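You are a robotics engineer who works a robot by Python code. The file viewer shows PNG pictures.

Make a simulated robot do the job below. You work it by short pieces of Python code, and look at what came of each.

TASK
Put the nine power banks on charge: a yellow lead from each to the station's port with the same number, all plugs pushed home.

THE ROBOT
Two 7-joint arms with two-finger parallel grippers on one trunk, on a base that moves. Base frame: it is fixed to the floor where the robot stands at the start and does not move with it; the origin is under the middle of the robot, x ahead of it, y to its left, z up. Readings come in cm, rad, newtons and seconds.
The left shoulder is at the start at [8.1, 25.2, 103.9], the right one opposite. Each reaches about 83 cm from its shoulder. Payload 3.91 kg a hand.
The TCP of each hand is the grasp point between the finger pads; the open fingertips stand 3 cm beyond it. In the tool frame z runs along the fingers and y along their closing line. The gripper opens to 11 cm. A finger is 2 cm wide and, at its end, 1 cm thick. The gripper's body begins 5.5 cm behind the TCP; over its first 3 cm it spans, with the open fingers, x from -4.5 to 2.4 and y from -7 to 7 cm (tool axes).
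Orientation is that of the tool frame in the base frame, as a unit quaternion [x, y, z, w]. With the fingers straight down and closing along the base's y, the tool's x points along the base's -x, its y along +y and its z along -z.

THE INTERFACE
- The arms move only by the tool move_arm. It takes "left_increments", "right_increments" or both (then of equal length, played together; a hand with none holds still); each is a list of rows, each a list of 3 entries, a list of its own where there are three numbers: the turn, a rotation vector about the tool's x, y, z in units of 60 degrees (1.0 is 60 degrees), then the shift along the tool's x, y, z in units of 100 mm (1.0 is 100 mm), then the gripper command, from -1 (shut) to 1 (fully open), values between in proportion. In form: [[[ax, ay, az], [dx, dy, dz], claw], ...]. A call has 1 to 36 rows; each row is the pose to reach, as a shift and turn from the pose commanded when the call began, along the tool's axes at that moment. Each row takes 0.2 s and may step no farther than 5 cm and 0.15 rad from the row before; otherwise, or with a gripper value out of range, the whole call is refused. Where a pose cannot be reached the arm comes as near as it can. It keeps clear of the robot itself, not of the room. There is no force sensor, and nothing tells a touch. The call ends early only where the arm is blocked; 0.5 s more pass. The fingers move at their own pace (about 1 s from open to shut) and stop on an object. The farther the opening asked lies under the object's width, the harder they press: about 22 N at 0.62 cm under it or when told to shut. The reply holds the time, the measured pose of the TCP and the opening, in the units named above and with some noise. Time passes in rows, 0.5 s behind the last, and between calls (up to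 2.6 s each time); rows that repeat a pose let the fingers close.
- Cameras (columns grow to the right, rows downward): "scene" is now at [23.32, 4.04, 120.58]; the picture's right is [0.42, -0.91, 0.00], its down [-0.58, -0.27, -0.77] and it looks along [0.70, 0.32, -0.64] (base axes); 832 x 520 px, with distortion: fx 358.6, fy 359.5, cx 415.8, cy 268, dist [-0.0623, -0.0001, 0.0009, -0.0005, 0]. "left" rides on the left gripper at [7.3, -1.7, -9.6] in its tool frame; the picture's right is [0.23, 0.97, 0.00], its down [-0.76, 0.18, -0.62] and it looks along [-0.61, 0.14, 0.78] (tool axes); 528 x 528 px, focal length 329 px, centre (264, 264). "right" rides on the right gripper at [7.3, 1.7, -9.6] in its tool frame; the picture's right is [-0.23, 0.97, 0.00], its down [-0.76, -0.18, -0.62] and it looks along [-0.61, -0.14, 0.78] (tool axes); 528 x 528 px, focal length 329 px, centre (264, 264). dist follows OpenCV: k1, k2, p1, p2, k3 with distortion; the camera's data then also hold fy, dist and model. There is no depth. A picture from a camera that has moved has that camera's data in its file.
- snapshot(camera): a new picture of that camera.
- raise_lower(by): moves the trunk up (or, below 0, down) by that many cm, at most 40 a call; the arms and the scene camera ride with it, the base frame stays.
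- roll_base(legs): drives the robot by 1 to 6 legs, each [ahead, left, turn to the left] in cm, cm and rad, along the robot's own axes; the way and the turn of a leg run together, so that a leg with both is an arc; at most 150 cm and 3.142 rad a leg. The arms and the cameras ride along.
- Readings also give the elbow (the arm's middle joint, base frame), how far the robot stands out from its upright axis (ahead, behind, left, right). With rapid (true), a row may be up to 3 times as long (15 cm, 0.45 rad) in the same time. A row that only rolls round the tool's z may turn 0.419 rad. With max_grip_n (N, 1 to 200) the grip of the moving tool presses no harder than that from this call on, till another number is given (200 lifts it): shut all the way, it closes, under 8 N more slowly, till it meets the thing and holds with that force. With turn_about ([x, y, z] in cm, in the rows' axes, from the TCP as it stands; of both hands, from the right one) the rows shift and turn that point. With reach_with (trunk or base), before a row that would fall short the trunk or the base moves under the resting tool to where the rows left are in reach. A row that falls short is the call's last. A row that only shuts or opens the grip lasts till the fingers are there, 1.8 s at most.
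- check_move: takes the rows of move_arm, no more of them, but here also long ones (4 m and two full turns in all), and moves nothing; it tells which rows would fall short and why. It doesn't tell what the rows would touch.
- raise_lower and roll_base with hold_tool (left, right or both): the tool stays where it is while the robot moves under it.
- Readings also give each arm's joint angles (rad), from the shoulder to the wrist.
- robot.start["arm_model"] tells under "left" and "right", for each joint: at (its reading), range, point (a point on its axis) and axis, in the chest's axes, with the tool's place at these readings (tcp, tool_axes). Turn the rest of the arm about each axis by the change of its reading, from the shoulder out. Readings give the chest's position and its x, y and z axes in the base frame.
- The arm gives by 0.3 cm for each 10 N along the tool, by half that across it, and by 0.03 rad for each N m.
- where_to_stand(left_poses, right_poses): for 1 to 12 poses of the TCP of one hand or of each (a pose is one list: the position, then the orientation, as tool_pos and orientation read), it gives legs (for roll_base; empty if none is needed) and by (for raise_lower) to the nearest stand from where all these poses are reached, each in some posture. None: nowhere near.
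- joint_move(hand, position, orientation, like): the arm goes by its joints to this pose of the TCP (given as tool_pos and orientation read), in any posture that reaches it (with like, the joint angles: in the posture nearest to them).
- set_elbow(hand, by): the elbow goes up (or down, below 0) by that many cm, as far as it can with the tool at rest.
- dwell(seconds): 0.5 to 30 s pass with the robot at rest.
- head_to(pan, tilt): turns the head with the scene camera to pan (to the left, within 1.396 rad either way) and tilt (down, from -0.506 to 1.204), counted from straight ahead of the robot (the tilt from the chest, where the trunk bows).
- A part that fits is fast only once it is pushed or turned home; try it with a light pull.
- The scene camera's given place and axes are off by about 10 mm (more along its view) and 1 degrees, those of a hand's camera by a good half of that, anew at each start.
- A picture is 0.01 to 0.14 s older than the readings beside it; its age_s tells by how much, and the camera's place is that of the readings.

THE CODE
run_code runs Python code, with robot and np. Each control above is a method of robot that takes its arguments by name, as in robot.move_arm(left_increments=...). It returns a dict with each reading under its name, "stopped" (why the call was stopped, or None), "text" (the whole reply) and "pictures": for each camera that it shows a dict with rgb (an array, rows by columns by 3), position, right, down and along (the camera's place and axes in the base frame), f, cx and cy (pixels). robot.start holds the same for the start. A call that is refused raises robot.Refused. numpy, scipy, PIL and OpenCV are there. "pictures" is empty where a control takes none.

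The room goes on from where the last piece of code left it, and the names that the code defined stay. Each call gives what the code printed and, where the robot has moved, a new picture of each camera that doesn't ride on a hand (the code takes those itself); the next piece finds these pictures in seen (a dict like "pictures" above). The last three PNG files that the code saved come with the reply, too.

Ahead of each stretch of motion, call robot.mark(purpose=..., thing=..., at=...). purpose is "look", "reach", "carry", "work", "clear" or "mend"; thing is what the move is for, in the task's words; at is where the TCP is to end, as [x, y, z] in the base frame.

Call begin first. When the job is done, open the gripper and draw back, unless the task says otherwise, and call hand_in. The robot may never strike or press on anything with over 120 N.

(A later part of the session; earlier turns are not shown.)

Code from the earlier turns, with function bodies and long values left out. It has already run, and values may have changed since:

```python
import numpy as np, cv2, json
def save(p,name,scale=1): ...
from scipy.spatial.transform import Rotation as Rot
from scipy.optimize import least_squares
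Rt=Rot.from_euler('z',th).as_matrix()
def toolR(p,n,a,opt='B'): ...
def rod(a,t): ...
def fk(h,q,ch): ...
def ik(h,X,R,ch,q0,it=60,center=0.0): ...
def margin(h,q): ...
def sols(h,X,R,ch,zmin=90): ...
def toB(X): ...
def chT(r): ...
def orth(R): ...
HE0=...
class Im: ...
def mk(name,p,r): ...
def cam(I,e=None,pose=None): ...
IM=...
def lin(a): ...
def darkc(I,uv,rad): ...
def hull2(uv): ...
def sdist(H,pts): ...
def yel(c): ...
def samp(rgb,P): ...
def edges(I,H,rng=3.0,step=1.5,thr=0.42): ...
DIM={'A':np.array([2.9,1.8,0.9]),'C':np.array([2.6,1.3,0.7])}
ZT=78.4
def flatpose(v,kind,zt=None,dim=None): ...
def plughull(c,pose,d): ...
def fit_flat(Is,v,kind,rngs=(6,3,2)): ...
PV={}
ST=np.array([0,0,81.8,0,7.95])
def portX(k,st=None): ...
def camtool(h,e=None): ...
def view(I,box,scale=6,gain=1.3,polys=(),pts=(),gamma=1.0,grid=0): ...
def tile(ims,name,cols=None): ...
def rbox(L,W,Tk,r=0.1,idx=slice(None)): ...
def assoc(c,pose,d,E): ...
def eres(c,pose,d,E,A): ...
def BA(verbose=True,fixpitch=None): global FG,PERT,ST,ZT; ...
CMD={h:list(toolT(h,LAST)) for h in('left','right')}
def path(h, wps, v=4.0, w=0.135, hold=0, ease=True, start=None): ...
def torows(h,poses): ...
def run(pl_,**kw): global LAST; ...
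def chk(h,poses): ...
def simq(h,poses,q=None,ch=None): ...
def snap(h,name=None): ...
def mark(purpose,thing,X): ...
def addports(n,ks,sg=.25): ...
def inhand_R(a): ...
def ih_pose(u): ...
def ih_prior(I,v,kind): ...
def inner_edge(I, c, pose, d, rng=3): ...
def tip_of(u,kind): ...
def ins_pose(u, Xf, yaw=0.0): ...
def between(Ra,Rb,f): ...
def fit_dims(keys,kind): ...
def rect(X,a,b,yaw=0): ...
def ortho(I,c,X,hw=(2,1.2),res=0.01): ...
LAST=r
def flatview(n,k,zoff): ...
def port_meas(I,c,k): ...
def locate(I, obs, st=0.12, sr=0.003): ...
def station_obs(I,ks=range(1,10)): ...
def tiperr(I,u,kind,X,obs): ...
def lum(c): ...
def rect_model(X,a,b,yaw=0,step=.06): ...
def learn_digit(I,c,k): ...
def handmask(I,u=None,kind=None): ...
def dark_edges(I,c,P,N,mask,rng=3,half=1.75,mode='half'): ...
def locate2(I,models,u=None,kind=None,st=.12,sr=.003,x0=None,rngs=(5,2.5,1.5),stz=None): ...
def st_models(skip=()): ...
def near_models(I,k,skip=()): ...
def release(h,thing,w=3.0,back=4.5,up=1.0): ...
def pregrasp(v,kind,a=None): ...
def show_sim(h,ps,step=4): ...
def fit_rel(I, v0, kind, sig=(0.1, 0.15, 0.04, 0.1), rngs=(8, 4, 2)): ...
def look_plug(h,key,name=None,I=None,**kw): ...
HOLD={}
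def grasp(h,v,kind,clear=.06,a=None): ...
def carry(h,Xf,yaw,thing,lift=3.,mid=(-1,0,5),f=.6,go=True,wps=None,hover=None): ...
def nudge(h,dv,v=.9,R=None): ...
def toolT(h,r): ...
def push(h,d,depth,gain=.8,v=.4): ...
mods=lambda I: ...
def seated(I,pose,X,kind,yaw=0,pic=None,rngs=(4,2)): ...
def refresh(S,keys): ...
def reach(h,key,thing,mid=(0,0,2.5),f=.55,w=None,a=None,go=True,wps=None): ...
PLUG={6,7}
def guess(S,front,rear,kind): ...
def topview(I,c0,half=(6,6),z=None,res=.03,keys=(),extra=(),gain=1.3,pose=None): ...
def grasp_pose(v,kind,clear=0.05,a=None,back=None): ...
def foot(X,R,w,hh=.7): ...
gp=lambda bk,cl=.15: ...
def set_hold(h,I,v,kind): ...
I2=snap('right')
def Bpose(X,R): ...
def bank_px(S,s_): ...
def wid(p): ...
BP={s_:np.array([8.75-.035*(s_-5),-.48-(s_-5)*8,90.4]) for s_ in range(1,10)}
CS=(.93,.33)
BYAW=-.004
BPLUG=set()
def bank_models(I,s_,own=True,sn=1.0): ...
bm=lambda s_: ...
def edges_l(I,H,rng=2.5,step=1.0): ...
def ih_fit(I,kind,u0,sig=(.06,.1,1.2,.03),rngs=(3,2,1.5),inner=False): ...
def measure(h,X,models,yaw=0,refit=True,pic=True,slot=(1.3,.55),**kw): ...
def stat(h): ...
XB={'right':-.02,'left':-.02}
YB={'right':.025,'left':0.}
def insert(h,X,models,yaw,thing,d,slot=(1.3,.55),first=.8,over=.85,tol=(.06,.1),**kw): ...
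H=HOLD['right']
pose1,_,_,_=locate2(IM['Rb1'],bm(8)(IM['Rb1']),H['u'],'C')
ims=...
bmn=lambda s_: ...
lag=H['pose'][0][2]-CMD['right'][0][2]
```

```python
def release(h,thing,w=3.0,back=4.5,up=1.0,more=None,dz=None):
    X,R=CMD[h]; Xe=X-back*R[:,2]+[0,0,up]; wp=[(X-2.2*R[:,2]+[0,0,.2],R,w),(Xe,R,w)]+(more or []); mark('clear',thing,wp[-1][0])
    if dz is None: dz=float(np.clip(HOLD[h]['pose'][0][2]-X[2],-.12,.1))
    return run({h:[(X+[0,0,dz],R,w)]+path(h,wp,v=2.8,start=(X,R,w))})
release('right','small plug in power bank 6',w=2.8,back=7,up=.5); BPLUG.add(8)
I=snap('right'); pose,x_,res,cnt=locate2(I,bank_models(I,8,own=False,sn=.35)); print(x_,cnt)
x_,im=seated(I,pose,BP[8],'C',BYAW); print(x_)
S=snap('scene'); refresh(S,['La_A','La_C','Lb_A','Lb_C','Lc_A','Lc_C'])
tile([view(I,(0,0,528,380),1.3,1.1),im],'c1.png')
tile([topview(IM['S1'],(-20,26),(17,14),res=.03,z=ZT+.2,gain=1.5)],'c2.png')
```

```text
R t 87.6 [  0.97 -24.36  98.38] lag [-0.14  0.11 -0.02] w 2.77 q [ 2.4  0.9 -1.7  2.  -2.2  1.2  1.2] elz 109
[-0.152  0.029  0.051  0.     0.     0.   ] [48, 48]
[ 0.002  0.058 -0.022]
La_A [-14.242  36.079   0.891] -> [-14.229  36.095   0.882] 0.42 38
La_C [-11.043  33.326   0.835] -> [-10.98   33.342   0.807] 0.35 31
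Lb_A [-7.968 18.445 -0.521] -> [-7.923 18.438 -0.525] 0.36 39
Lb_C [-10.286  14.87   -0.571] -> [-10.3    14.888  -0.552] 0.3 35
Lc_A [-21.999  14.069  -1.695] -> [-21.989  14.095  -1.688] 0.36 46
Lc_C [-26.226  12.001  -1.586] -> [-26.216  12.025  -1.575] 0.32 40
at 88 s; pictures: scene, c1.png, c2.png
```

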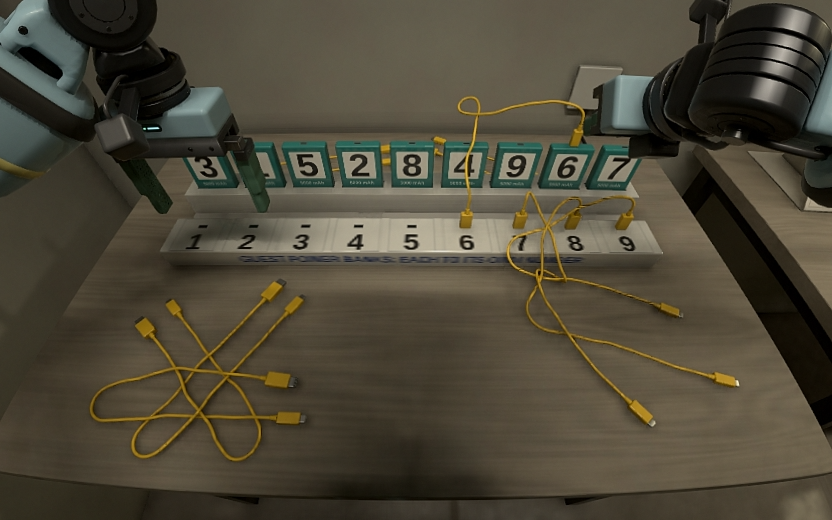

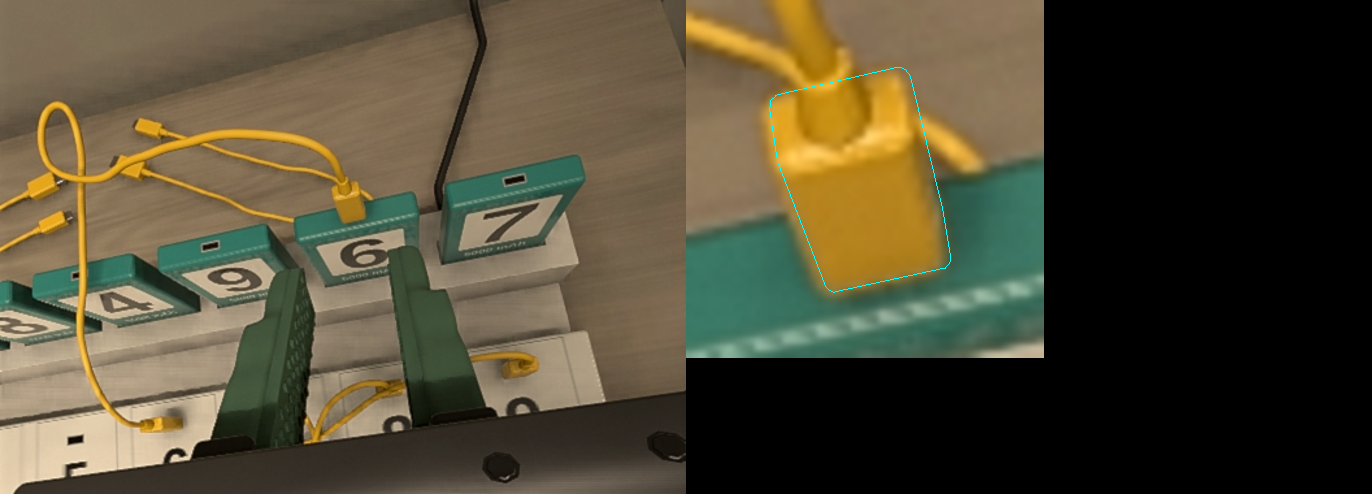

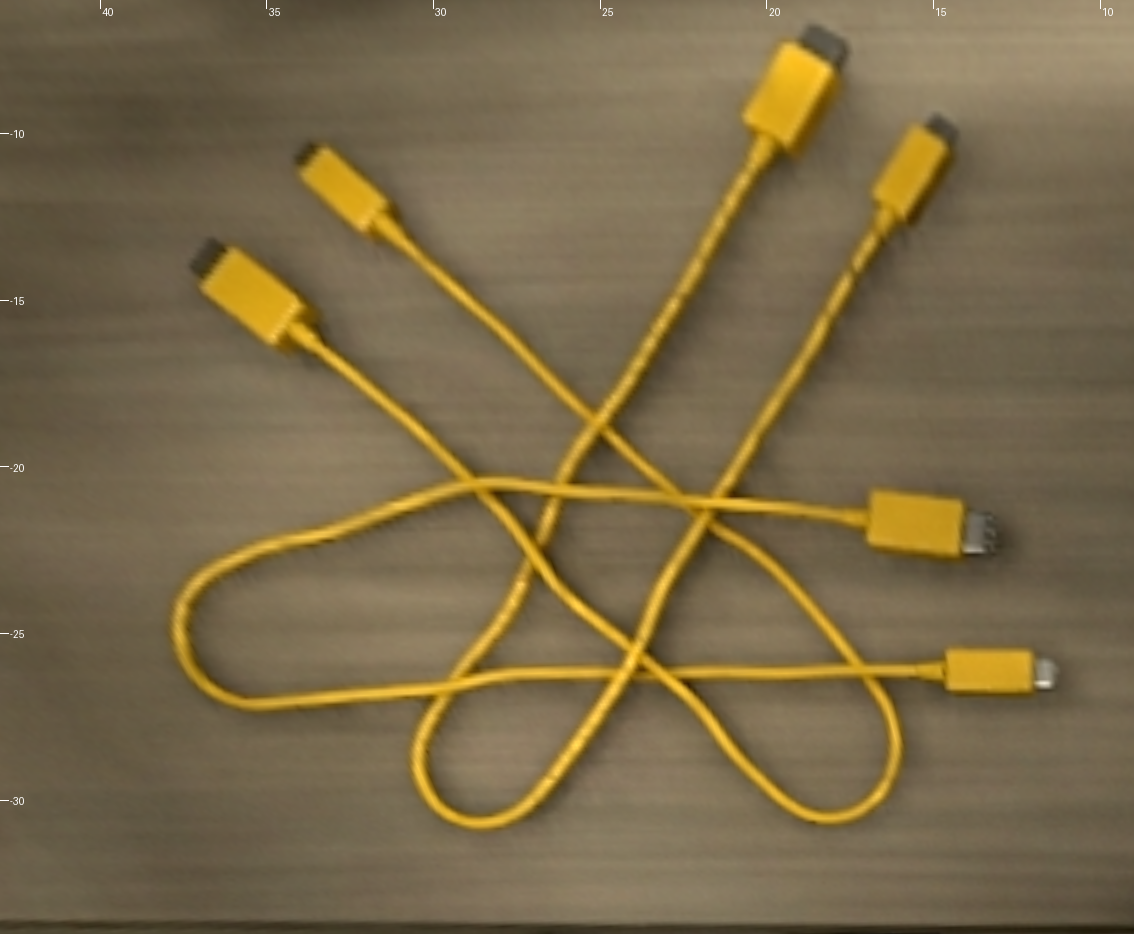

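```python
CMD['left']=list(toolT('left',LAST))
ps=reach('left','Lb_A','large plug of the lead for number 2',mid=(0,0,0),w=3.2)
I,v=look_plug('left','Lb_A','Lg1')
```

```text
rows 9 max err 0.0 min margin 0.17 max dq 0.14 end q [ 1.83  1.14 -1.39  2.35  0.92 -1.05  0.79] el [-36.  54.  99.] wr [-22.  27.  99.] | every row is in reach
L t 89.7 [-11.35  20.31  84.43] lag [ 0.03 -0.13 -0.06] w 3.23 q [ 1.6  1.1 -1.1  2.3  0.9 -1.1  0.7] elz 96
Lb_A prior [-7.923 18.438 -0.525] hand [-7.912 18.467 -0.51  -0.002] med 0.24 107
at 90 s; pictures: scene, c1.png
```

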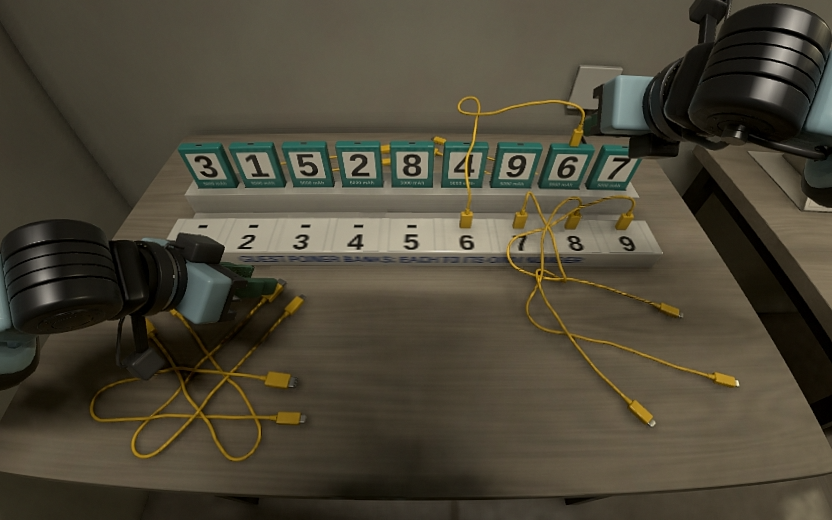

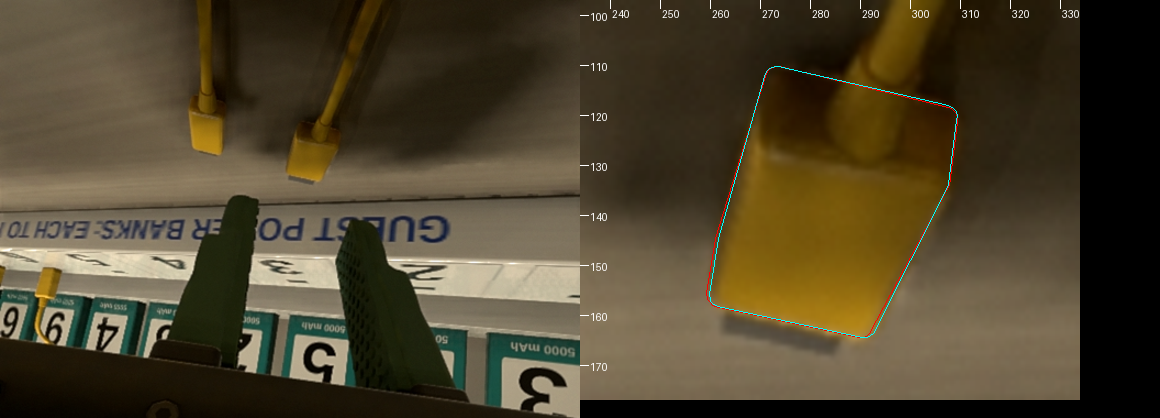

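```python
grasp('left',v,'A'); assert 1.5<LAST['left_width']<1.75
ps=carry('left',portX(2),ST[3],'',mid=(-1.5,0,4),f=.55,go=False)
for p_ in ps[::4]: print((p_[0]+p_[1]@tip_of(HOLD['left']['u'],'A')).round(1),(p_[0]+p_[1]@[7.3,-1.75,-9.6]).round(1))
```

```text
L t 91.3 [-10.73  20.04  80.99] lag [-0.01 -0.07 -0.12] w 1.58 q [ 1.5  1.1 -1.2  2.3  0.8 -1.1  0.7] elz 95
in hand [ 3.231 -2.508 50.07   0.   ] lateral -0.01
rows 25 max err 0.0 min margin 0.19 max dq 0.12 end q [ 1.97  0.97 -1.5   2.14  0.6  -1.25 -1.83] el [-31.  51. 100.] wr [-16.  24.  99.] | every row is in reach
[-7.1 18.1 80. ] [-21.8  24.4  85.2]
[-7.2 18.1 83.5] [-20.   26.9  89.9]
[-6.6 18.8 84.2] [-16.8  29.   92.9]
[-5.6 19.9 84.2] [-13.3  29.7  95.6]
[-4.1 21.2 83.9] [-9.8 28.9 97.7]
[-1.5 22.5 83.5] [-6.4 27.1 98.9]
[ 0.9 23.5 82.9] [-4.3 25.3 98.8]
at 91 s; pictures: scene
```

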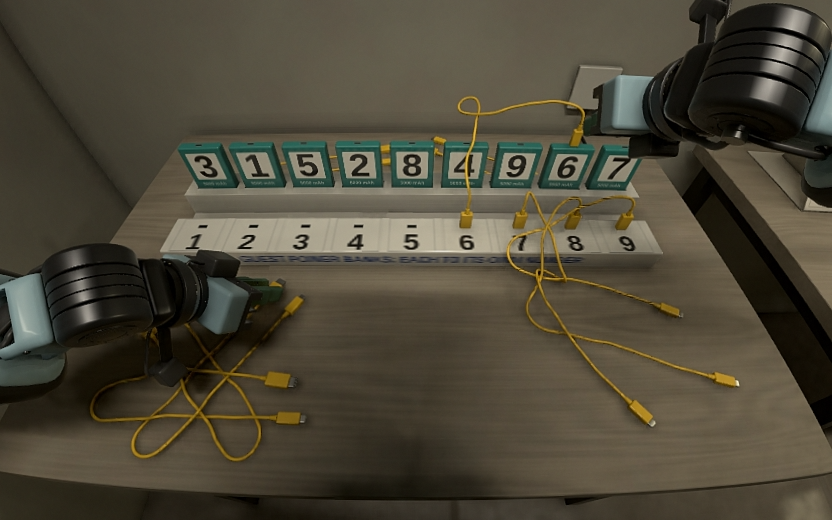

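```python
mark('carry','large plug of lead 2 to station port 2',ins_pose(HOLD['left']['u'],portX(2),ST[3])[0]); run({'left':ps})
sm=lambda I:near_models(I,0,PLUG)
d=measure('left',portX(2),sm,ST[3])
```

```text
L t 96.8 [-1.66 23.61 87.12] lag [-0.04  0.06  0.06] w 1.58 q [ 2.1  1.  -1.7  2.1  0.6 -1.2 -1.8] elz 102
  TIP-PORT [ 0.122 -0.05   1.58 ] axis [-0.015 -0.002] yaw -0.001 | du [-0.02 -0.08  0.79 -0.01] e0.25 n96 | corr [-0.01 -0.1  -0.  ] 0.21 [48, 23, 48, 32, 73, 19, 77, 42]
at 97 s; pictures: scene, c1.png
```

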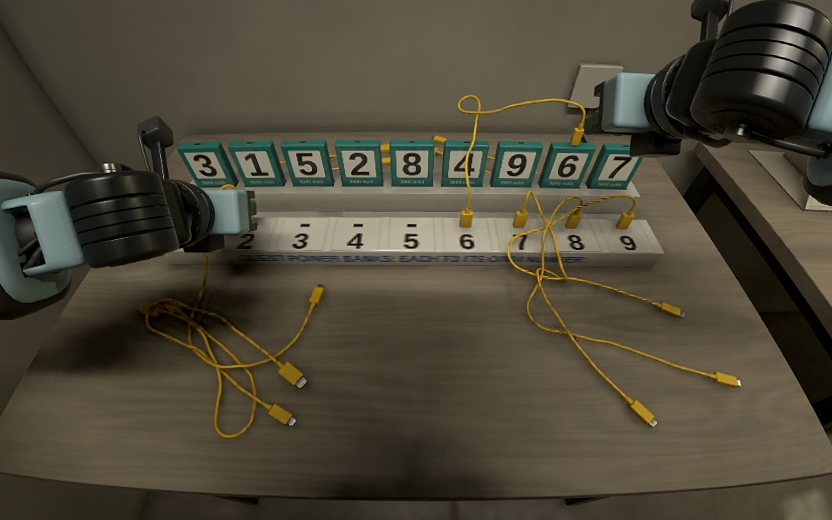

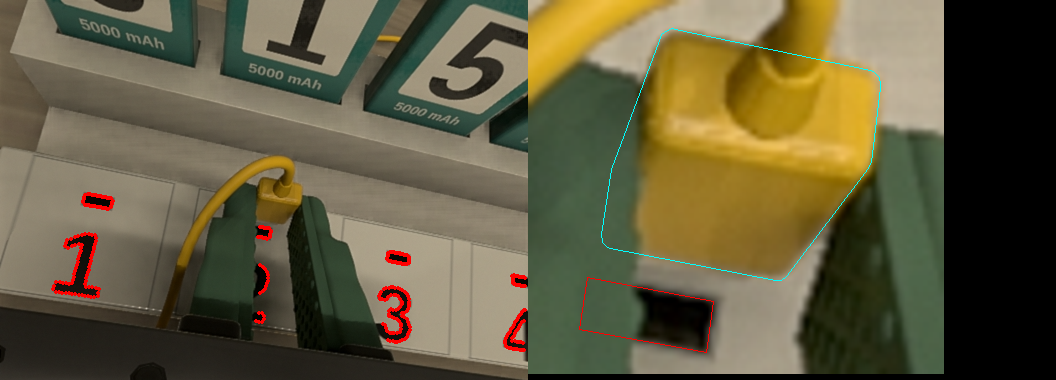

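```python
ok=insert('left',portX(2),sm,ST[3],'large plug of lead 2 into station port 2',d)
```

```text
L t 97.7 [-1.86 23.43 85.75] lag [-0.1  -0.17  0.05] w 1.58 q [ 2.1  1.  -1.7  2.1  0.6 -1.2 -1.7] elz 102
  TIP-PORT [-0.23  -0.014  0.281] axis [-0.044 -0.004] yaw -0.001 | du [-0.02 -0.01  2.38 -0.01] e0.36 n104 | corr [-0.06  0.12  0.07] 0.23 [48, 0, 48, 73, 28, 86]
L t 98.2 [-1.57 23.55 85.84] lag [ 0.02 -0.05  0.13] w 1.58 q [ 2.1  1.  -1.7  2.1  0.6 -1.2 -1.7] elz 102
  TIP-PORT [-0.038 -0.025  0.272] axis [-0.049 -0.005] yaw -0.001 | du [-0.02 -0.    2.73 -0.01] e0.34 n106 | corr [-0.14 -0.01 -0.02] 0.19 [48, 13, 48, 73, 28, 86]
L t 99.3 [-1.76 23.59 85.02] lag [-0.18 -0.03  0.39] w 1.58 q [ 2.1  1.  -1.7  2.1  0.6 -1.2 -1.7] elz 101
  TIP-PORT [-0.08  -0.013 -0.408] axis [-0.039 -0.005] yaw -0.002 | du [-0.02 -0.02  2.6  -0.  ] e0.27 n107 | corr [-0.04 -0.04  0.09] 0.2 [48, 0, 48, 73, 34, 86]
L t 100.2 [-1.83 23.46 84.59] lag [-0.24 -0.16  0.91] w 1.58 q [ 2.1  1.  -1.7  2.1  0.5 -1.2 -1.7] elz 101
  TIP-PORT [-0.079 -0.021 -0.87 ] axis [-0.027 -0.004] yaw 0.0 | du [-0.01 -0.03  2.61  0.  ] e0.36 n107 | corr [-0.02  0.08  0.03] 0.21 [48, 0, 48, 73, 39, 86]
lag 0.94
L t 101.1 [-1.69 23.52 84.68] lag [-0.11 -0.1  -0.04] w 1.58 q [ 2.1  1.  -1.7  2.1  0.6 -1.2 -1.7] elz 101
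  TIP-PORT [-0.093 -0.022 -0.866] axis [-0.048 -0.005] yaw -0.001 | du [-0.02 -0.03  2.67  0.  ] e0.36 n107 | corr [-0.08  0.02 -0.01] 0.21 [48, 0, 48, 73, 37, 86]
HOME -0.87 -0.866
at 101 s; pictures: scene, c1.png
```

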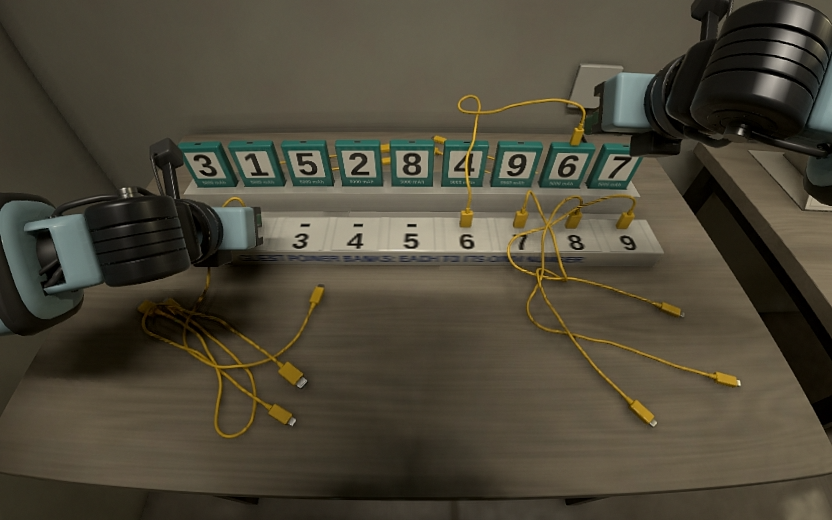

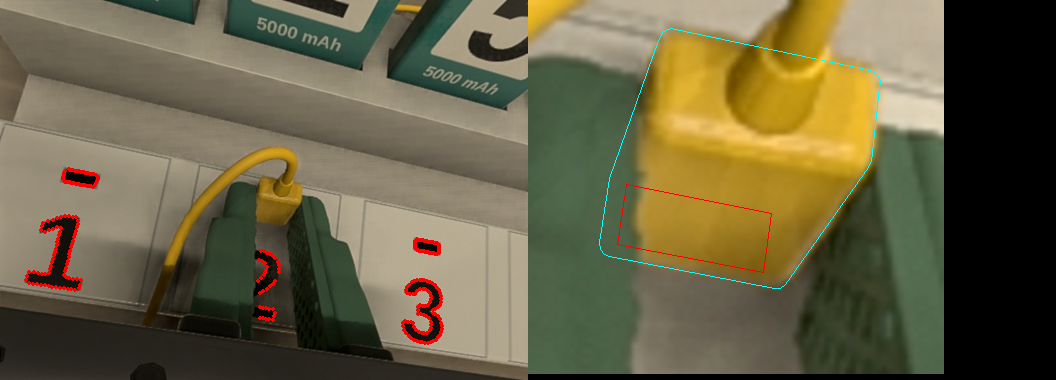

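```python
def ih_fit(I,kind,u0,sig=(.06,.1,1.2,.03),rngs=(3,2,1.5),mode=None):
    c=camtool(I.cam); d=DIM[kind]; u=np.array(u0,float); w=I.w; mode=mode or ('c' if kind=='A' else 'l')
    for rg in rngs:
        pose=ih_pose(u); Hh=plughull(c,pose,d); E=edges_l(I,Hh,rg,1.0) if mode=='l' else edges(I,Hh,rg+1,1.0)
        if len(E)<8: return np.array(u0,float),E,9.
        A=assoc(c,pose,d,E); X=rbox(*d,idx=A[0])*(1-A[2])+rbox(*d,idx=A[1])*A[2]; Xt=pose[0]+X@pose[1].T; ok=np.ones(len(E),bool)
        for s in np.linspace(0.01,.5,50):
            Y=Xt+s*(c['position']-Xt); ok&=~((np.abs(Y[:,0])<1.05)&(Y[:,2]<3.05)&(np.abs(Y[:,1])>w/2-.08)&(Y[:,1]*c['position'][1]>0))
        E=E[ok];A=[a[ok] for a in A]; sc=0.3*np.sqrt(max(len(E),8)/8)
        f=lambda x: np.r_[eres(c,ih_pose(x),d,E,A)/sc,(x-u0)/sig]
        s=least_squares(f,u,loss='soft_l1',f_scale=.4,x_scale=[1,1,20,1]); u=s.x
    return u,E,np.median(np.abs(s.fun[:-4]))*sc
H=HOLD['left']
for m in'cl':
    u,E,e=ih_fit(H['Il'],'A',H['u0'],sig=(.06,.12,.7,.03),mode=m); print(m,u-H['u0'],e,H['pose'][0]+H['pose'][1]@tip_of(u,'A')-portX(2))
release('left','large plug in port 2'); PLUG.add(2)
I=snap('left'); pose,x_,res,cnt=locate2(I,sm(I)); print('seat 2',seated(I,pose,portX(2),'A',ST[3])[0])
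def snapavg(n=3):
    Ss=[snap('scene') for _ in range(n)]; S=Ss[0]; S.rgb=np.mean([s.rgb for s in Ss],0).astype(np.uint8); return S
S=snapavg(); tile([topview(S,(-19,25),(16,13),res=.03,z=ZT+.3,gain=2.2)],'c1.png')
```

```text
c [-0.007 -0.052  1.623  0.004] 0.28568023311288515 [-0.025 -0.035 -0.88 ]
l [-0.015 -0.031  2.673  0.005] 0.3614886168945553 [-0.062 -0.034 -0.87 ]
L t 102.8 [-5.09 23.62 88.43] lag [-0.05 -0.01 -0.18] w 2.98 q [ 2.1  1.  -1.7  2.3  0.6 -1.3 -1.7] elz 103
seat 2 [ 0.241 -0.09  -0.583]
at 103 s; pictures: scene, c1.png
```

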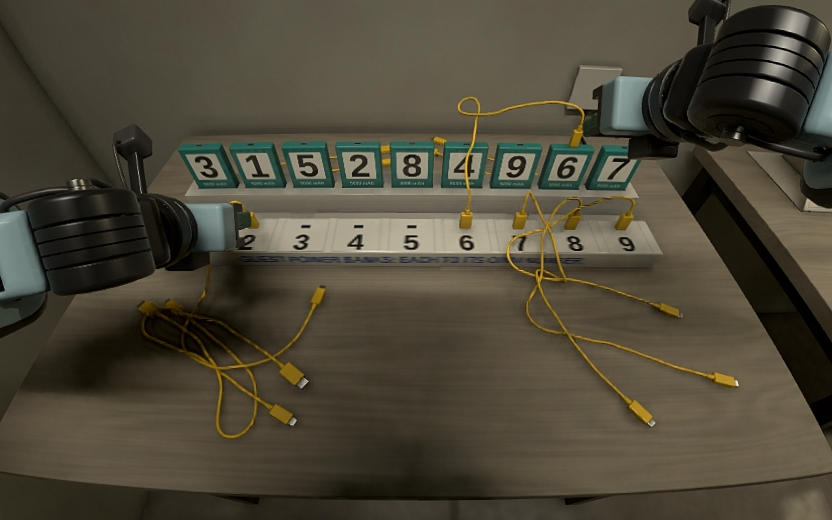

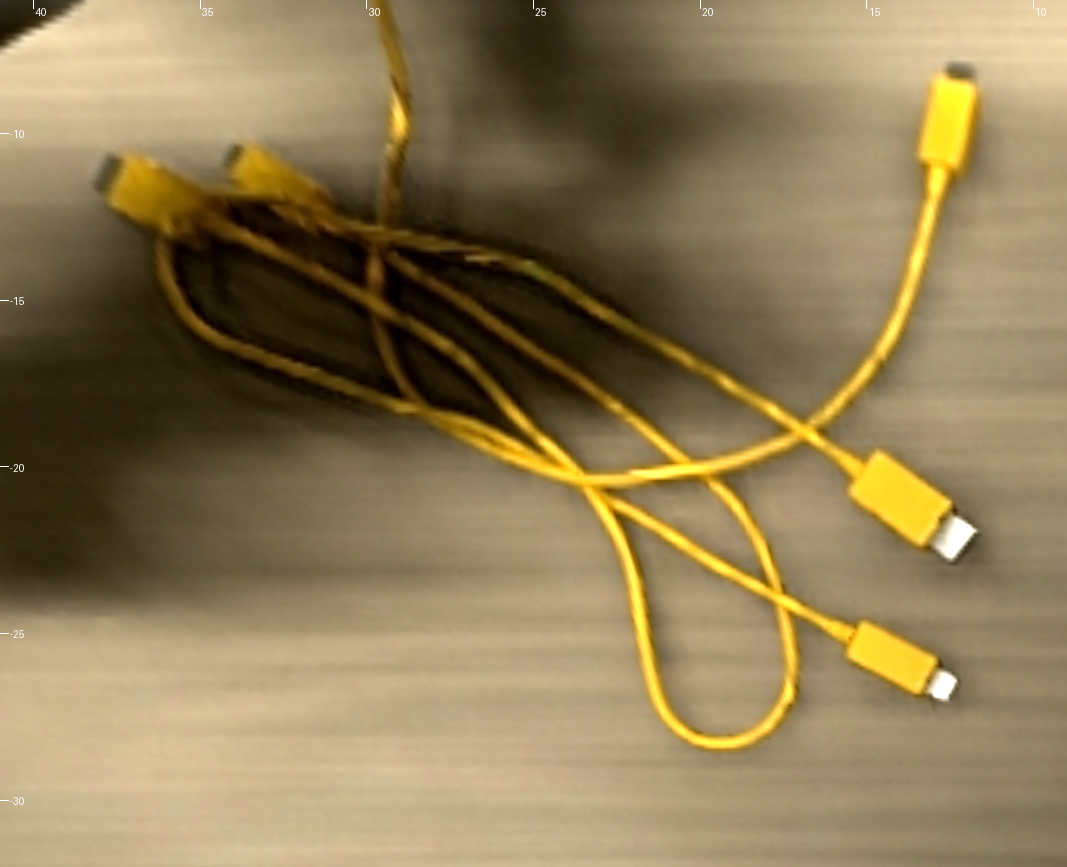

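```python
XB['left']=-.02; YB['left']=-.03
PV['Lc_A']=np.array([-21.6,12.7,-2.15]);PV['Lc_C']=np.array([-26.3,13.2,-2.05]);PV['Lb_C']=np.array([-8.4,12.3,-.12]);PV['La_A']=np.array([-11.3,37.2,1.15])
refresh(S,['Lc_A','Lc_C','Lb_C']); refresh(S,['Lc_A','Lc_C','Lb_C'])
save(I.rgb[60:330,100:430],'c2.png',2)
ps=reach('left','Lc_A','large plug of the lead for number 3',mid=(0,0,2.5))
I,v=look_plug('left','Lc_A')
```

```text
Lc_A [-21.6   12.7   -2.15] -> [-21.768  12.89   -2.183] 0.47 44
Lc_C [-26.3   13.2   -2.05] -> [-26.309  13.14   -2.032] 0.46 42
Lb_C [-8.4  12.3  -0.12] -> [-8.623 12.248 -0.21 ] 0.32 32
Lc_A [-21.768  12.89   -2.183] -> [-21.763  12.881  -2.178] 0.48 44
Lc_C [-26.309  13.14   -2.032] -> [-26.328  13.141  -2.055] 0.47 42
Lb_C [-8.623 12.248 -0.21 ] -> [-8.642 12.221 -0.234] 0.29 32
rows 15 max err 0.0 min margin 0.25 max dq 0.14 end q [ 1.83  0.96 -1.32  1.99  2.04 -1.37 -1.22] el [-31.  50.  98.] wr [-13.  26.  99.] | every row is in reach
L t 106.3 [-19.48  16.15  84.4 ] lag [ 0.01  0.   -0.09] w 3.09 q [ 1.9  1.  -1.4  2.   2.1 -1.3 -1.2] elz 100
Lc_A prior [-21.763  12.881  -2.178] hand [-21.818  12.839  -2.192   0.027] med 0.33 125
at 106 s; pictures: scene, c2.png, c1.png
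```

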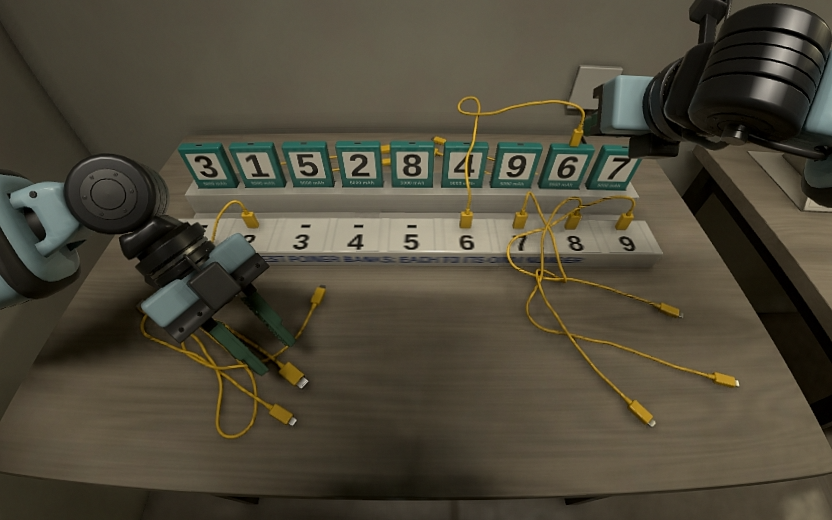

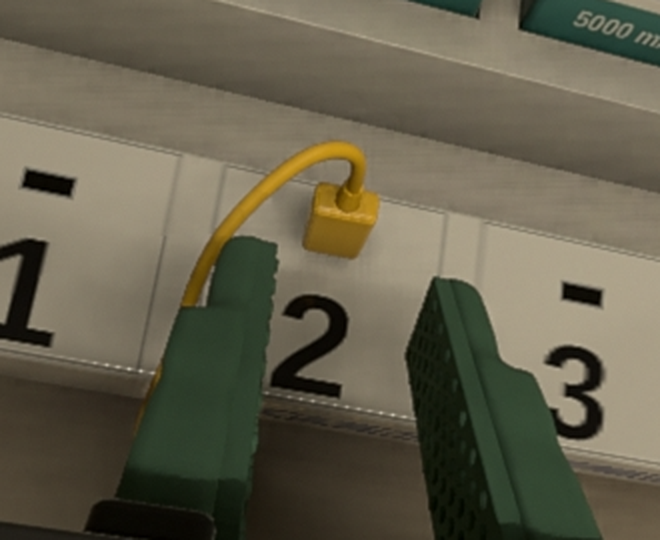

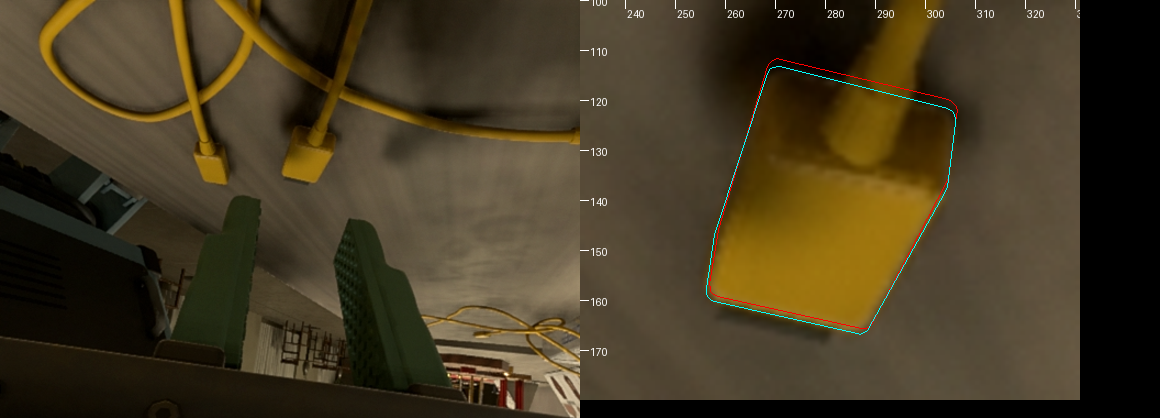

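```python
grasp('left',v,'A'); assert 1.5<LAST['left_width']<1.75
carry('left',portX(3),ST[3],'large plug of lead 3 to station port 3',mid=(-1,0,4.5))
d=measure('left',portX(3),sm,ST[3])
```

```text
L t 107.8 [-20.06  15.4   81.1 ] lag [-0.11 -0.06 -0.05] w 1.59 q [ 1.9  0.9 -1.5  2.   2.  -1.3 -1.3] elz 98
in hand [ 3.105 -2.593 50.094  0.   ] lateral 0.07
rows 17 max err 0.0 min margin 0.34 max dq 0.14 end q [ 2.04  0.73 -1.6   2.09  0.58 -1.38 -1.67] el [-26.  45. 101.] wr [-16.  16.  99.] | every row is in reach
L t 111.6 [-1.7  15.39 86.8 ] lag [ 0.04 -0.16 -0.13] w 1.59 q [ 2.2  0.7 -1.8  2.1  0.6 -1.3 -1.6] elz 104
  TIP-PORT [ 0.096 -0.111  1.319] axis [0.022 0.   ] yaw 0.005 | du [ 0.09  0.   -1.21 -0.01] e0.37 n100 | corr [-0.07  0.03  0.04] 0.24 [23, 48, 23, 82, 21, 75, 46]
at 112 s; pictures: scene, c1.png
```

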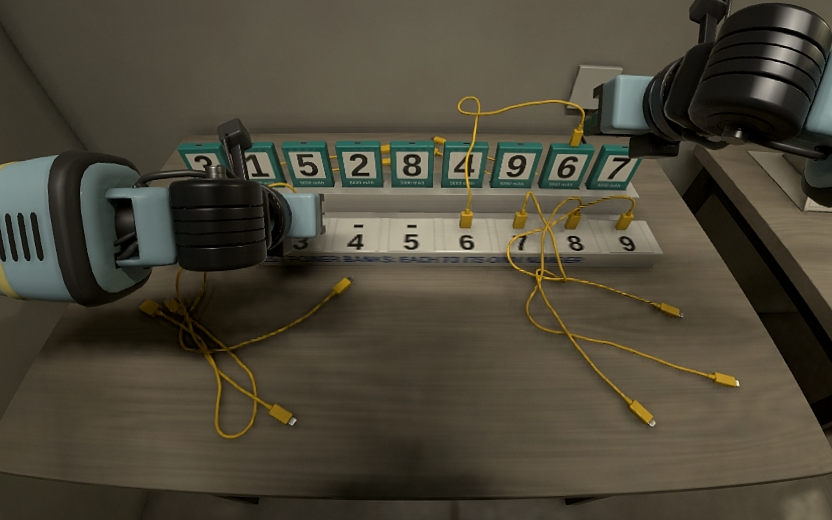

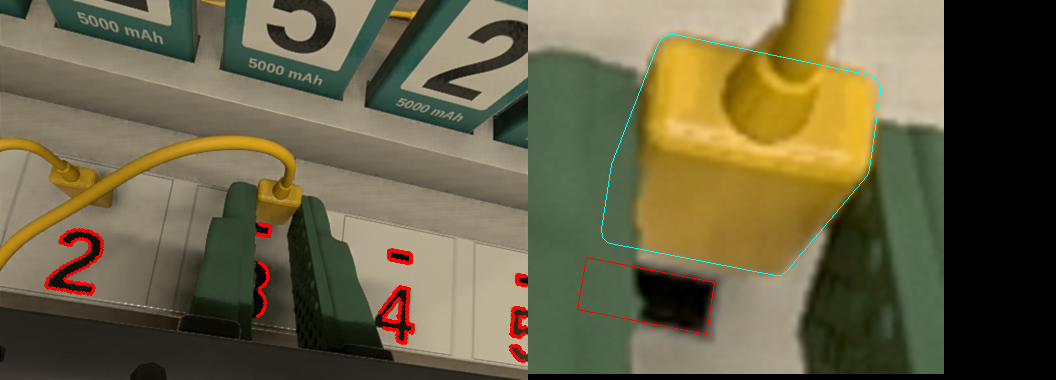

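```python
ok=insert('left',portX(3),sm,ST[3],'large plug of lead 3 into station port 3',d)
if ok:
    release('left','large plug in port 3'); PLUG.add(3)
    I=snap('left'); pose,x_,res,cnt=locate2(I,sm(I)); ims=[]
    for k in(2,3): x_,im=seated(I,pose,portX(k),'A',ST[3]); print('seat',k,x_); ims.append(im)
    S=snapavg(); tile([topview(S,(-17,25),(18,14),res=.035,z=ZT+.3,gain=2.2)],'c1.png'); tile([view(I,(0,60,528,380),1.1,1.2)]+ims,'c2.png')
```

```text
L t 112.3 [-1.87 15.6  85.64] lag [-0.01 -0.02 -0.2 ] w 1.59 q [ 2.2  0.7 -1.8  2.1  0.6 -1.3 -1.6] elz 103
  TIP-PORT [-0.032 -0.041  0.164] axis [ 0.024 -0.001] yaw -0.003 | du [ 0.1  -0.   -1.28 -0.  ] e0.29 n99 | corr [-0.04 -0.08  0.05] 0.19 [14, 48, 82, 31, 83]
L t 113.6 [-1.94 15.59 85.17] lag [-0.08 -0.03  0.3 ] w 1.59 q [ 2.1  0.7 -1.8  2.1  0.6 -1.3 -1.6] elz 103
  TIP-PORT [-0.029 -0.004 -0.248] axis [ 0.031 -0.   ] yaw -0.002 | du [ 0.05  0.06 -0.47 -0.01] e0.56 n98 | corr [ 0.   -0.04  0.09] 0.19 [0, 48, 82, 36, 83]
L t 114.6 [-1.91 15.65 84.67] lag [-0.06  0.02  0.75] w 1.59 q [ 2.1  0.7 -1.8  2.1  0.5 -1.3 -1.5] elz 102
  TIP-PORT [-0.013 -0.    -0.805] axis [ 0.042 -0.003] yaw -0.003 | du [ 0.08  0.01 -1.04 -0.  ] e0.25 n95 | corr [-0.05 -0.08 -0.  ] 0.19 [0, 48, 78, 36, 83]
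lag 0.75
L t 115.3 [-1.94 15.59 84.64] lag [-0.09 -0.04 -0.13] w 1.59 q [ 2.1  0.7 -1.8  2.1  0.6 -1.3 -1.6] elz 103
  TIP-PORT [-0.021 -0.003 -0.806] axis [ 0.024 -0.003] yaw -0.005 | du [ 0.08  0.02 -0.99 -0.  ] e0.29 n95 | corr [ 0.05 -0.02  0.08] 0.2 [0, 48, 75, 33, 83]
HOME -0.805 -0.806
L t 116.9 [-5.32 15.74 88.7 ] lag [-0.02  0.1   0.04] w 3.01 q [ 2.2  0.8 -1.7  2.2  0.6 -1.4 -1.5] elz 105
seat 2 [ 0.008  0.054 -0.149]
seat 3 [ 0.152 -0.06  -0.33 ]
at 117 s; pictures: scene, c1.png, c2.png
```

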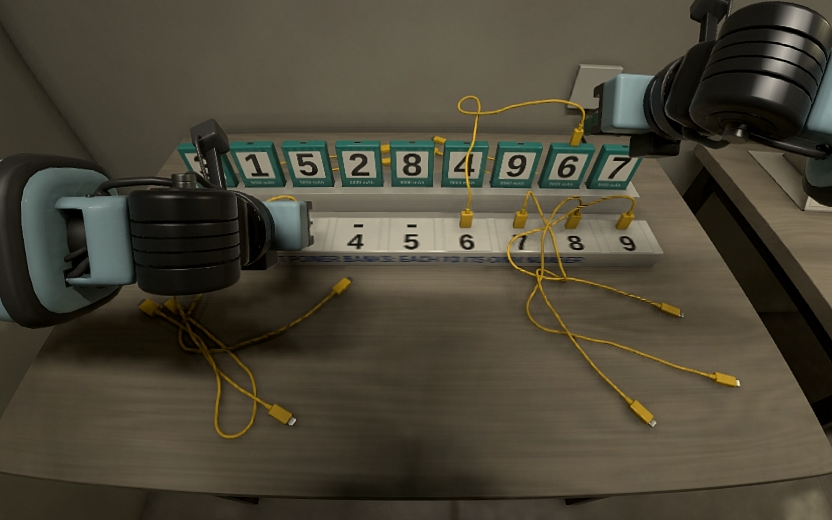

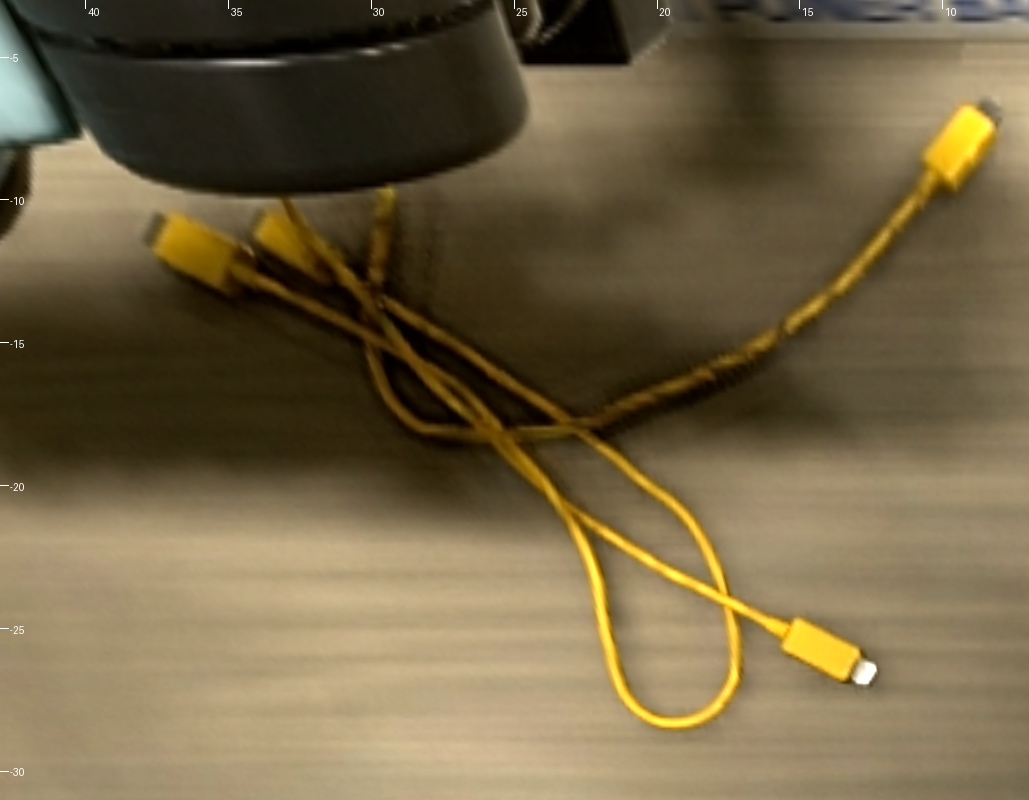

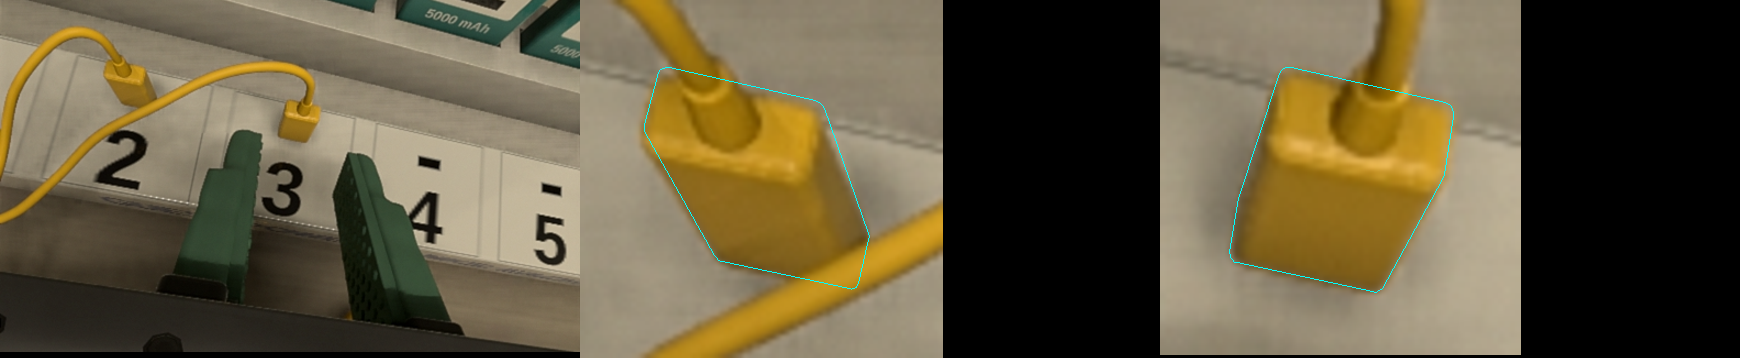

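```python
YB['left']=-.018
PV['La_A']=np.array([-11.2,37.3,1.15]); refresh(S,['La_A']); PV['La_C']=np.array([-10.6,33.9,.95]);PV['Lb_C']=np.array([-7.,8.7,-.65]); refresh(S,['Lb_C','Lc_C'])
J=IM['Rb1']; Jc=mk('right',J.p,J.r); Jc.T,Jc.R=pose1
PV['BR_C']=np.array([29.2,-4.8,1.05]);PV['BR_A']=np.array([25.5,-2.6,1.05])
v,Es,e=fit_flat([Jc],PV['BR_C'],'C',(5,3,2)); print(v,e); PV['BR_C']=v
Jc=mk('right',I2.p,I2.r)
def ikshow(h,X,R,ch,tag):
    for m_,q,el in sols(h,X,R,ch,zmin=92): print('  ',tag,round(m_,2),q.round(2),el.round(0))
ch0=chT(LAST)
for a in(50,58): ikshow('left',*grasp_pose(PV['La_A'],'A',a=a),ch0,'La_A %d'%a)
for adv,up in((16,0),(17,10)):
    ch=(ch0[0]+[adv-up*.2,0,up],Rot.from_euler('y',np.radians(33.6-up*1.2)).as_matrix()); print('adv',adv,up)
    for k,h,az in(('BR_C','right',1.05),('BR_A','right',1.05),('BL_A','left',-1.3),('BL_C','left',-1.35),('La_A','right',1.15),('La_A','left',1.15)):
        ikshow(h,*grasp_pose(np.r_[PV[k][:2],az],k[-1],a=56),ch,k+h)
    u=np.array([3.2,-2.4,56,0])
    for h,X,t in(('right',BP[6],'b4'),('right',portX(4),'p4'),('left',BP[3],'b5'),('left',portX(5),'p5')): ikshow(h,*ins_pose(u,X),ch,t+h)
```

```text
La_A [-11.2   37.3    1.15] -> [-11.4    37.016   1.126] 0.31 24
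Lb_C [-7.    8.7  -0.65] -> [-7.251  8.657 -0.66 ] 0.32 33
Lc_C [-26.328  13.141  -2.055] -> [-26.309  13.132  -2.03 ] 0.45 40
[29.123 -4.851  1.048] 0.28936792486363727
   La_A 50 0.24 [ 2.31  0.92 -2.03  2.19 -2.15  1.77 -0.72] [-30.  50. 106.]
   La_A 50 0.18 [ 2.22  0.94 -1.92  2.19  0.95 -1.82  2.39] [-30.  50. 104.]
   La_A 58 0.3 [ 2.27  1.   -1.91  2.16 -2.08  1.71 -0.83] [-31.  51. 105.]
   La_A 58 0.26 [ 2.19  1.01 -1.82  2.16  1.04 -1.75  2.29] [-32.  52. 104.]
adv 16 0
   BR_Cright 0.38 [ 1.75  0.22 -0.9   0.98 -1.94  1.25  2.62] [ -5. -30.  92.]
   BR_Cright 0.7 [ 1.92  0.3  -1.29  0.98  1.53 -1.07 -0.48] [ -4. -33.  97.]
   BR_Aright 0.17 [ 2.17  0.37 -1.82  1.21 -1.29  0.77  2.83] [ -4. -35. 103.]
   BR_Aright 0.77 [ 1.91  0.37 -1.35  1.21  1.46 -1.03 -0.28] [ -5. -35.  97.]
   BL_Aleft 0.63 [ 2.05  0.34 -1.59  1.   -1.22  1.01  2.38] [ -4.  33. 100.]
   BL_Aleft 0.72 [ 1.9   0.32 -1.26  1.    1.62 -1.16 -0.73] [-4. 33. 96.]
   BL_Cleft 0.52 [ 2.07  0.45 -1.64  1.26 -1.26  0.95  2.48] [ -5.  37. 101.]
   BL_Cleft 0.83 [ 1.88  0.43 -1.3   1.26  1.62 -1.14 -0.62] [-5. 36. 96.]
   b4right 0.2 [ 2.43  0.48 -1.83  2.31 -2.42  1.6   1.91] [ -6. -38. 111.]
   b4right 0.2 [ 2.36  0.49 -1.76  2.31  0.7  -1.65 -1.29] [ -6. -39. 109.]
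   p4right 0.2 [ 2.38 -0.2  -1.98  2.04 -2.32  1.74  2.34] [ -4. -16. 110.]
   p4right 0.21 [ 2.36 -0.19 -1.97  2.04  0.81 -1.75 -0.82] [ -4. -16. 109.]
   b5left 0.09 [ 2.33  0.77 -1.75  2.43 -2.51  1.55  1.72] [-10.  46. 108.]
   b5left 0.09 [ 2.25  0.78 -1.67  2.43  0.62 -1.59 -1.47] [-10.  46. 106.]
   b5left 0.09 [ 2.18  0.78 -1.59  2.43  0.6  -1.62 -1.52] [-10.  46. 104.]
   p5left 0.24 [ 2.39 -0.01 -2.04  2.27 -2.4   1.76  2.38] [ -3.  22. 110.]
   p5left 0.24 [ 2.42 -0.02 -2.05  2.27  0.75 -1.74 -0.74] [ -3.  22. 111.]
adv 17 10
   BR_Cright 0.58 [ 1.68  0.19 -1.62  0.7  -1.27  0.82  2.42] [ -5. -29. 105.]
   BR_Cright 0.58 [ 1.58  0.18 -1.31  0.7   1.56 -0.93 -0.7 ] [ -5. -29. 103.]
   BR_Aright 0.41 [ 1.33  0.18 -0.85  1.   -2.1   1.13  2.6 ] [ -8. -29.  97.]
   BR_Aright 0.69 [ 1.57  0.29 -1.4   1.    1.48 -0.87 -0.45] [ -6. -32. 102.]
   BL_Aleft 0.62 [ 1.65  0.22 -1.54  0.74 -1.24  0.94  2.16] [ -5.  29. 105.]
   BL_Aleft 0.6 [ 1.56  0.2  -1.27  0.74  1.63 -1.04 -0.95] [ -6.  29. 102.]
   BL_Cleft 0.69 [ 1.66  0.36 -1.61  1.07 -1.3   0.87  2.31] [ -6.  34. 105.]
   BL_Cleft 0.75 [ 1.53  0.35 -1.34  1.07  1.61 -1.   -0.8 ] [ -7.  34. 102.]
   La_Aleft 0.02 [ 1.69  1.08 -2.07  2.49 -2.5   1.8  -0.43] [-20.  53. 108.]
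   La_Aleft 0.02 [ 1.3   1.14 -1.64  2.49  0.55 -1.91  2.55] [-23.  54. 104.]
   b4right 0.19 [ 2.1   0.4  -2.08  2.23 -2.67  1.53  2.08] [ -5. -36. 117.]
   b4right 0.28 [ 1.87  0.48 -1.85  2.23  0.37 -1.63 -1.28] [ -6. -38. 111.]
   b4right 0.28 [ 1.63  0.52 -1.61  2.23  0.25 -1.7  -1.5 ] [ -8. -39. 104.]
   p4right 0.18 [ 1.9  -0.23 -2.15  1.89 -2.57  1.71  2.35] [ -5. -16. 111.]
   p4right 0.19 [ 1.7  -0.11 -2.    1.88  0.37 -1.82 -1.01] [ -5. -19. 105.]
   b5left 0.04 [ 1.99  0.71 -2.    2.34 -2.82  1.47  1.88] [-10.  45. 114.]
   b5left 0.18 [ 1.65  0.77 -1.64  2.34  0.25 -1.55 -1.52] [-12.  46. 106.]
   b5left 0.18 [ 1.73  0.77 -1.73  2.34  0.27 -1.53 -1.46] [-11.  46. 108.]
   p5left 0.22 [ 1.95 -0.06 -2.24  2.1  -2.64  1.72  2.43] [ -4.  21. 112.]
   p5left 0.18 [ 1.76  0.07 -2.08  2.1   0.32 -1.83 -0.95] [ -4.  25. 106.]
at 117 s; pictures: none, as the robot has not moved
```

```python
def jsim(h,q0,q1,ch=None,n=9):
    ch=ch or chT(LAST)
    for t in np.linspace(0,1,n):
        T,R,pts,_=fk(h,np.array(q0)*(1-t)+np.array(q1)*t,ch); print(round(t,2),'tip',(T+3*R[:,2]).round(0),'cam',(T+R@HE0[h][0]).round(0),'wr',pts[5].round(0),'el',pts[3].round(0))
Xg,Rg=grasp_pose(PV['La_A'],'A',a=55); X1=CMD['left'][0]+[-5,3,7]; R1=CMD['left'][1]
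q0,e,_=ik('left',X1,R1,ch0,LAST['left_joint angles']); X2=Xg+[0,0,11]; q1,e1,_=ik('left',X2,Rg,ch0,[2.5,.95,-1.9,2.2,-2.05,1.75,-.85],center=.1); print(q0,q1,e,e1,X1,X2)
jsim('left',q0,q1)
```

```text
[ 2.375  0.899 -1.643  2.43   0.858 -1.506 -1.576] [ 2.55   0.987 -1.897  2.191 -1.863  1.85  -0.898] 1.1080226692166731e-06 6.182529055761159e-06 [-10.304  18.643  95.659] [-12.707  34.275  92.16 ]
0.0 tip [-8. 19. 94.] cam [-13.  20. 107.] wr [-25.  19. 108.] el [-29.  49. 109.]
0.12 tip [ -5.  11. 101.] cam [-12.  18. 111.] wr [-24.  19. 108.] el [-30.  49. 109.]
0.25 tip [ -7.   5. 107.] cam [-14.  15. 114.] wr [-23.  20. 108.] el [-30.  50. 109.]
0.38 tip [-13.   0. 108.] cam [-17.  12. 115.] wr [-22.  20. 108.] el [-30.  50. 109.]
0.5 tip [-19.  -0. 104.] cam [-21.  10. 113.] wr [-21.  21. 108.] el [-31.  50. 110.]
0.62 tip [-22.   3.  96.] cam [-23.  10. 109.] wr [-20.  22. 108.] el [-31.  51. 110.]
0.75 tip [-20.  12.  88.] cam [-23.  12. 103.] wr [-19.  23. 108.] el [-32.  51. 110.]
0.88 tip [-15.  24.  86.] cam [-20.  17.  98.] wr [-18.  24. 108.] el [-32.  51. 111.]
1.0 tip [-12.  36.  90.] cam [-16.  23.  96.] wr [-17.  24. 108.] el [-32.  51. 111.]
at 117 s; pictures: none, as the robot has not moved
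```

```python
mark('reach','large plug of the lead for number 1',Xg)
run({'left':path('left',[(X1,R1,2.4)])})
def jmove(h,X,R,q):
    global LAST
    r=robot.joint_move(hand=h,position=toB(X).tolist(),orientation=Rot.from_matrix(Rt@R).as_quat().tolist(),like=[float(a) for a in q]); LAST=r; CMD[h]=[np.array(X,float),R.copy()]
    if r['stopped']: print('STOPPED',r['stopped'])
    stat(h)
jmove('left',X2,Rg,q1)
I=snap('left'); S=snapavg()
tile([view(I,(0,0,528,330),1.5,1.5,gamma=.8),topview(S,(-12,30),(12,9),res=.035,z=ZT+.3,gain=2.2)],'c1.png')
```

```text
L t 118.2 [-10.22  18.57  95.73] lag [ 0.08 -0.07  0.07] w 2.48 q [ 2.4  0.9 -1.6  2.4  0.9 -1.5 -1.6] elz 108
L t 123.7 [-12.65  34.21  92.17] lag [ 0.05 -0.06  0.01] w 2.48 q [ 2.5  1.  -1.9  2.2 -1.9  1.9 -0.9] elz 110
at 124 s; pictures: scene, c1.png
```

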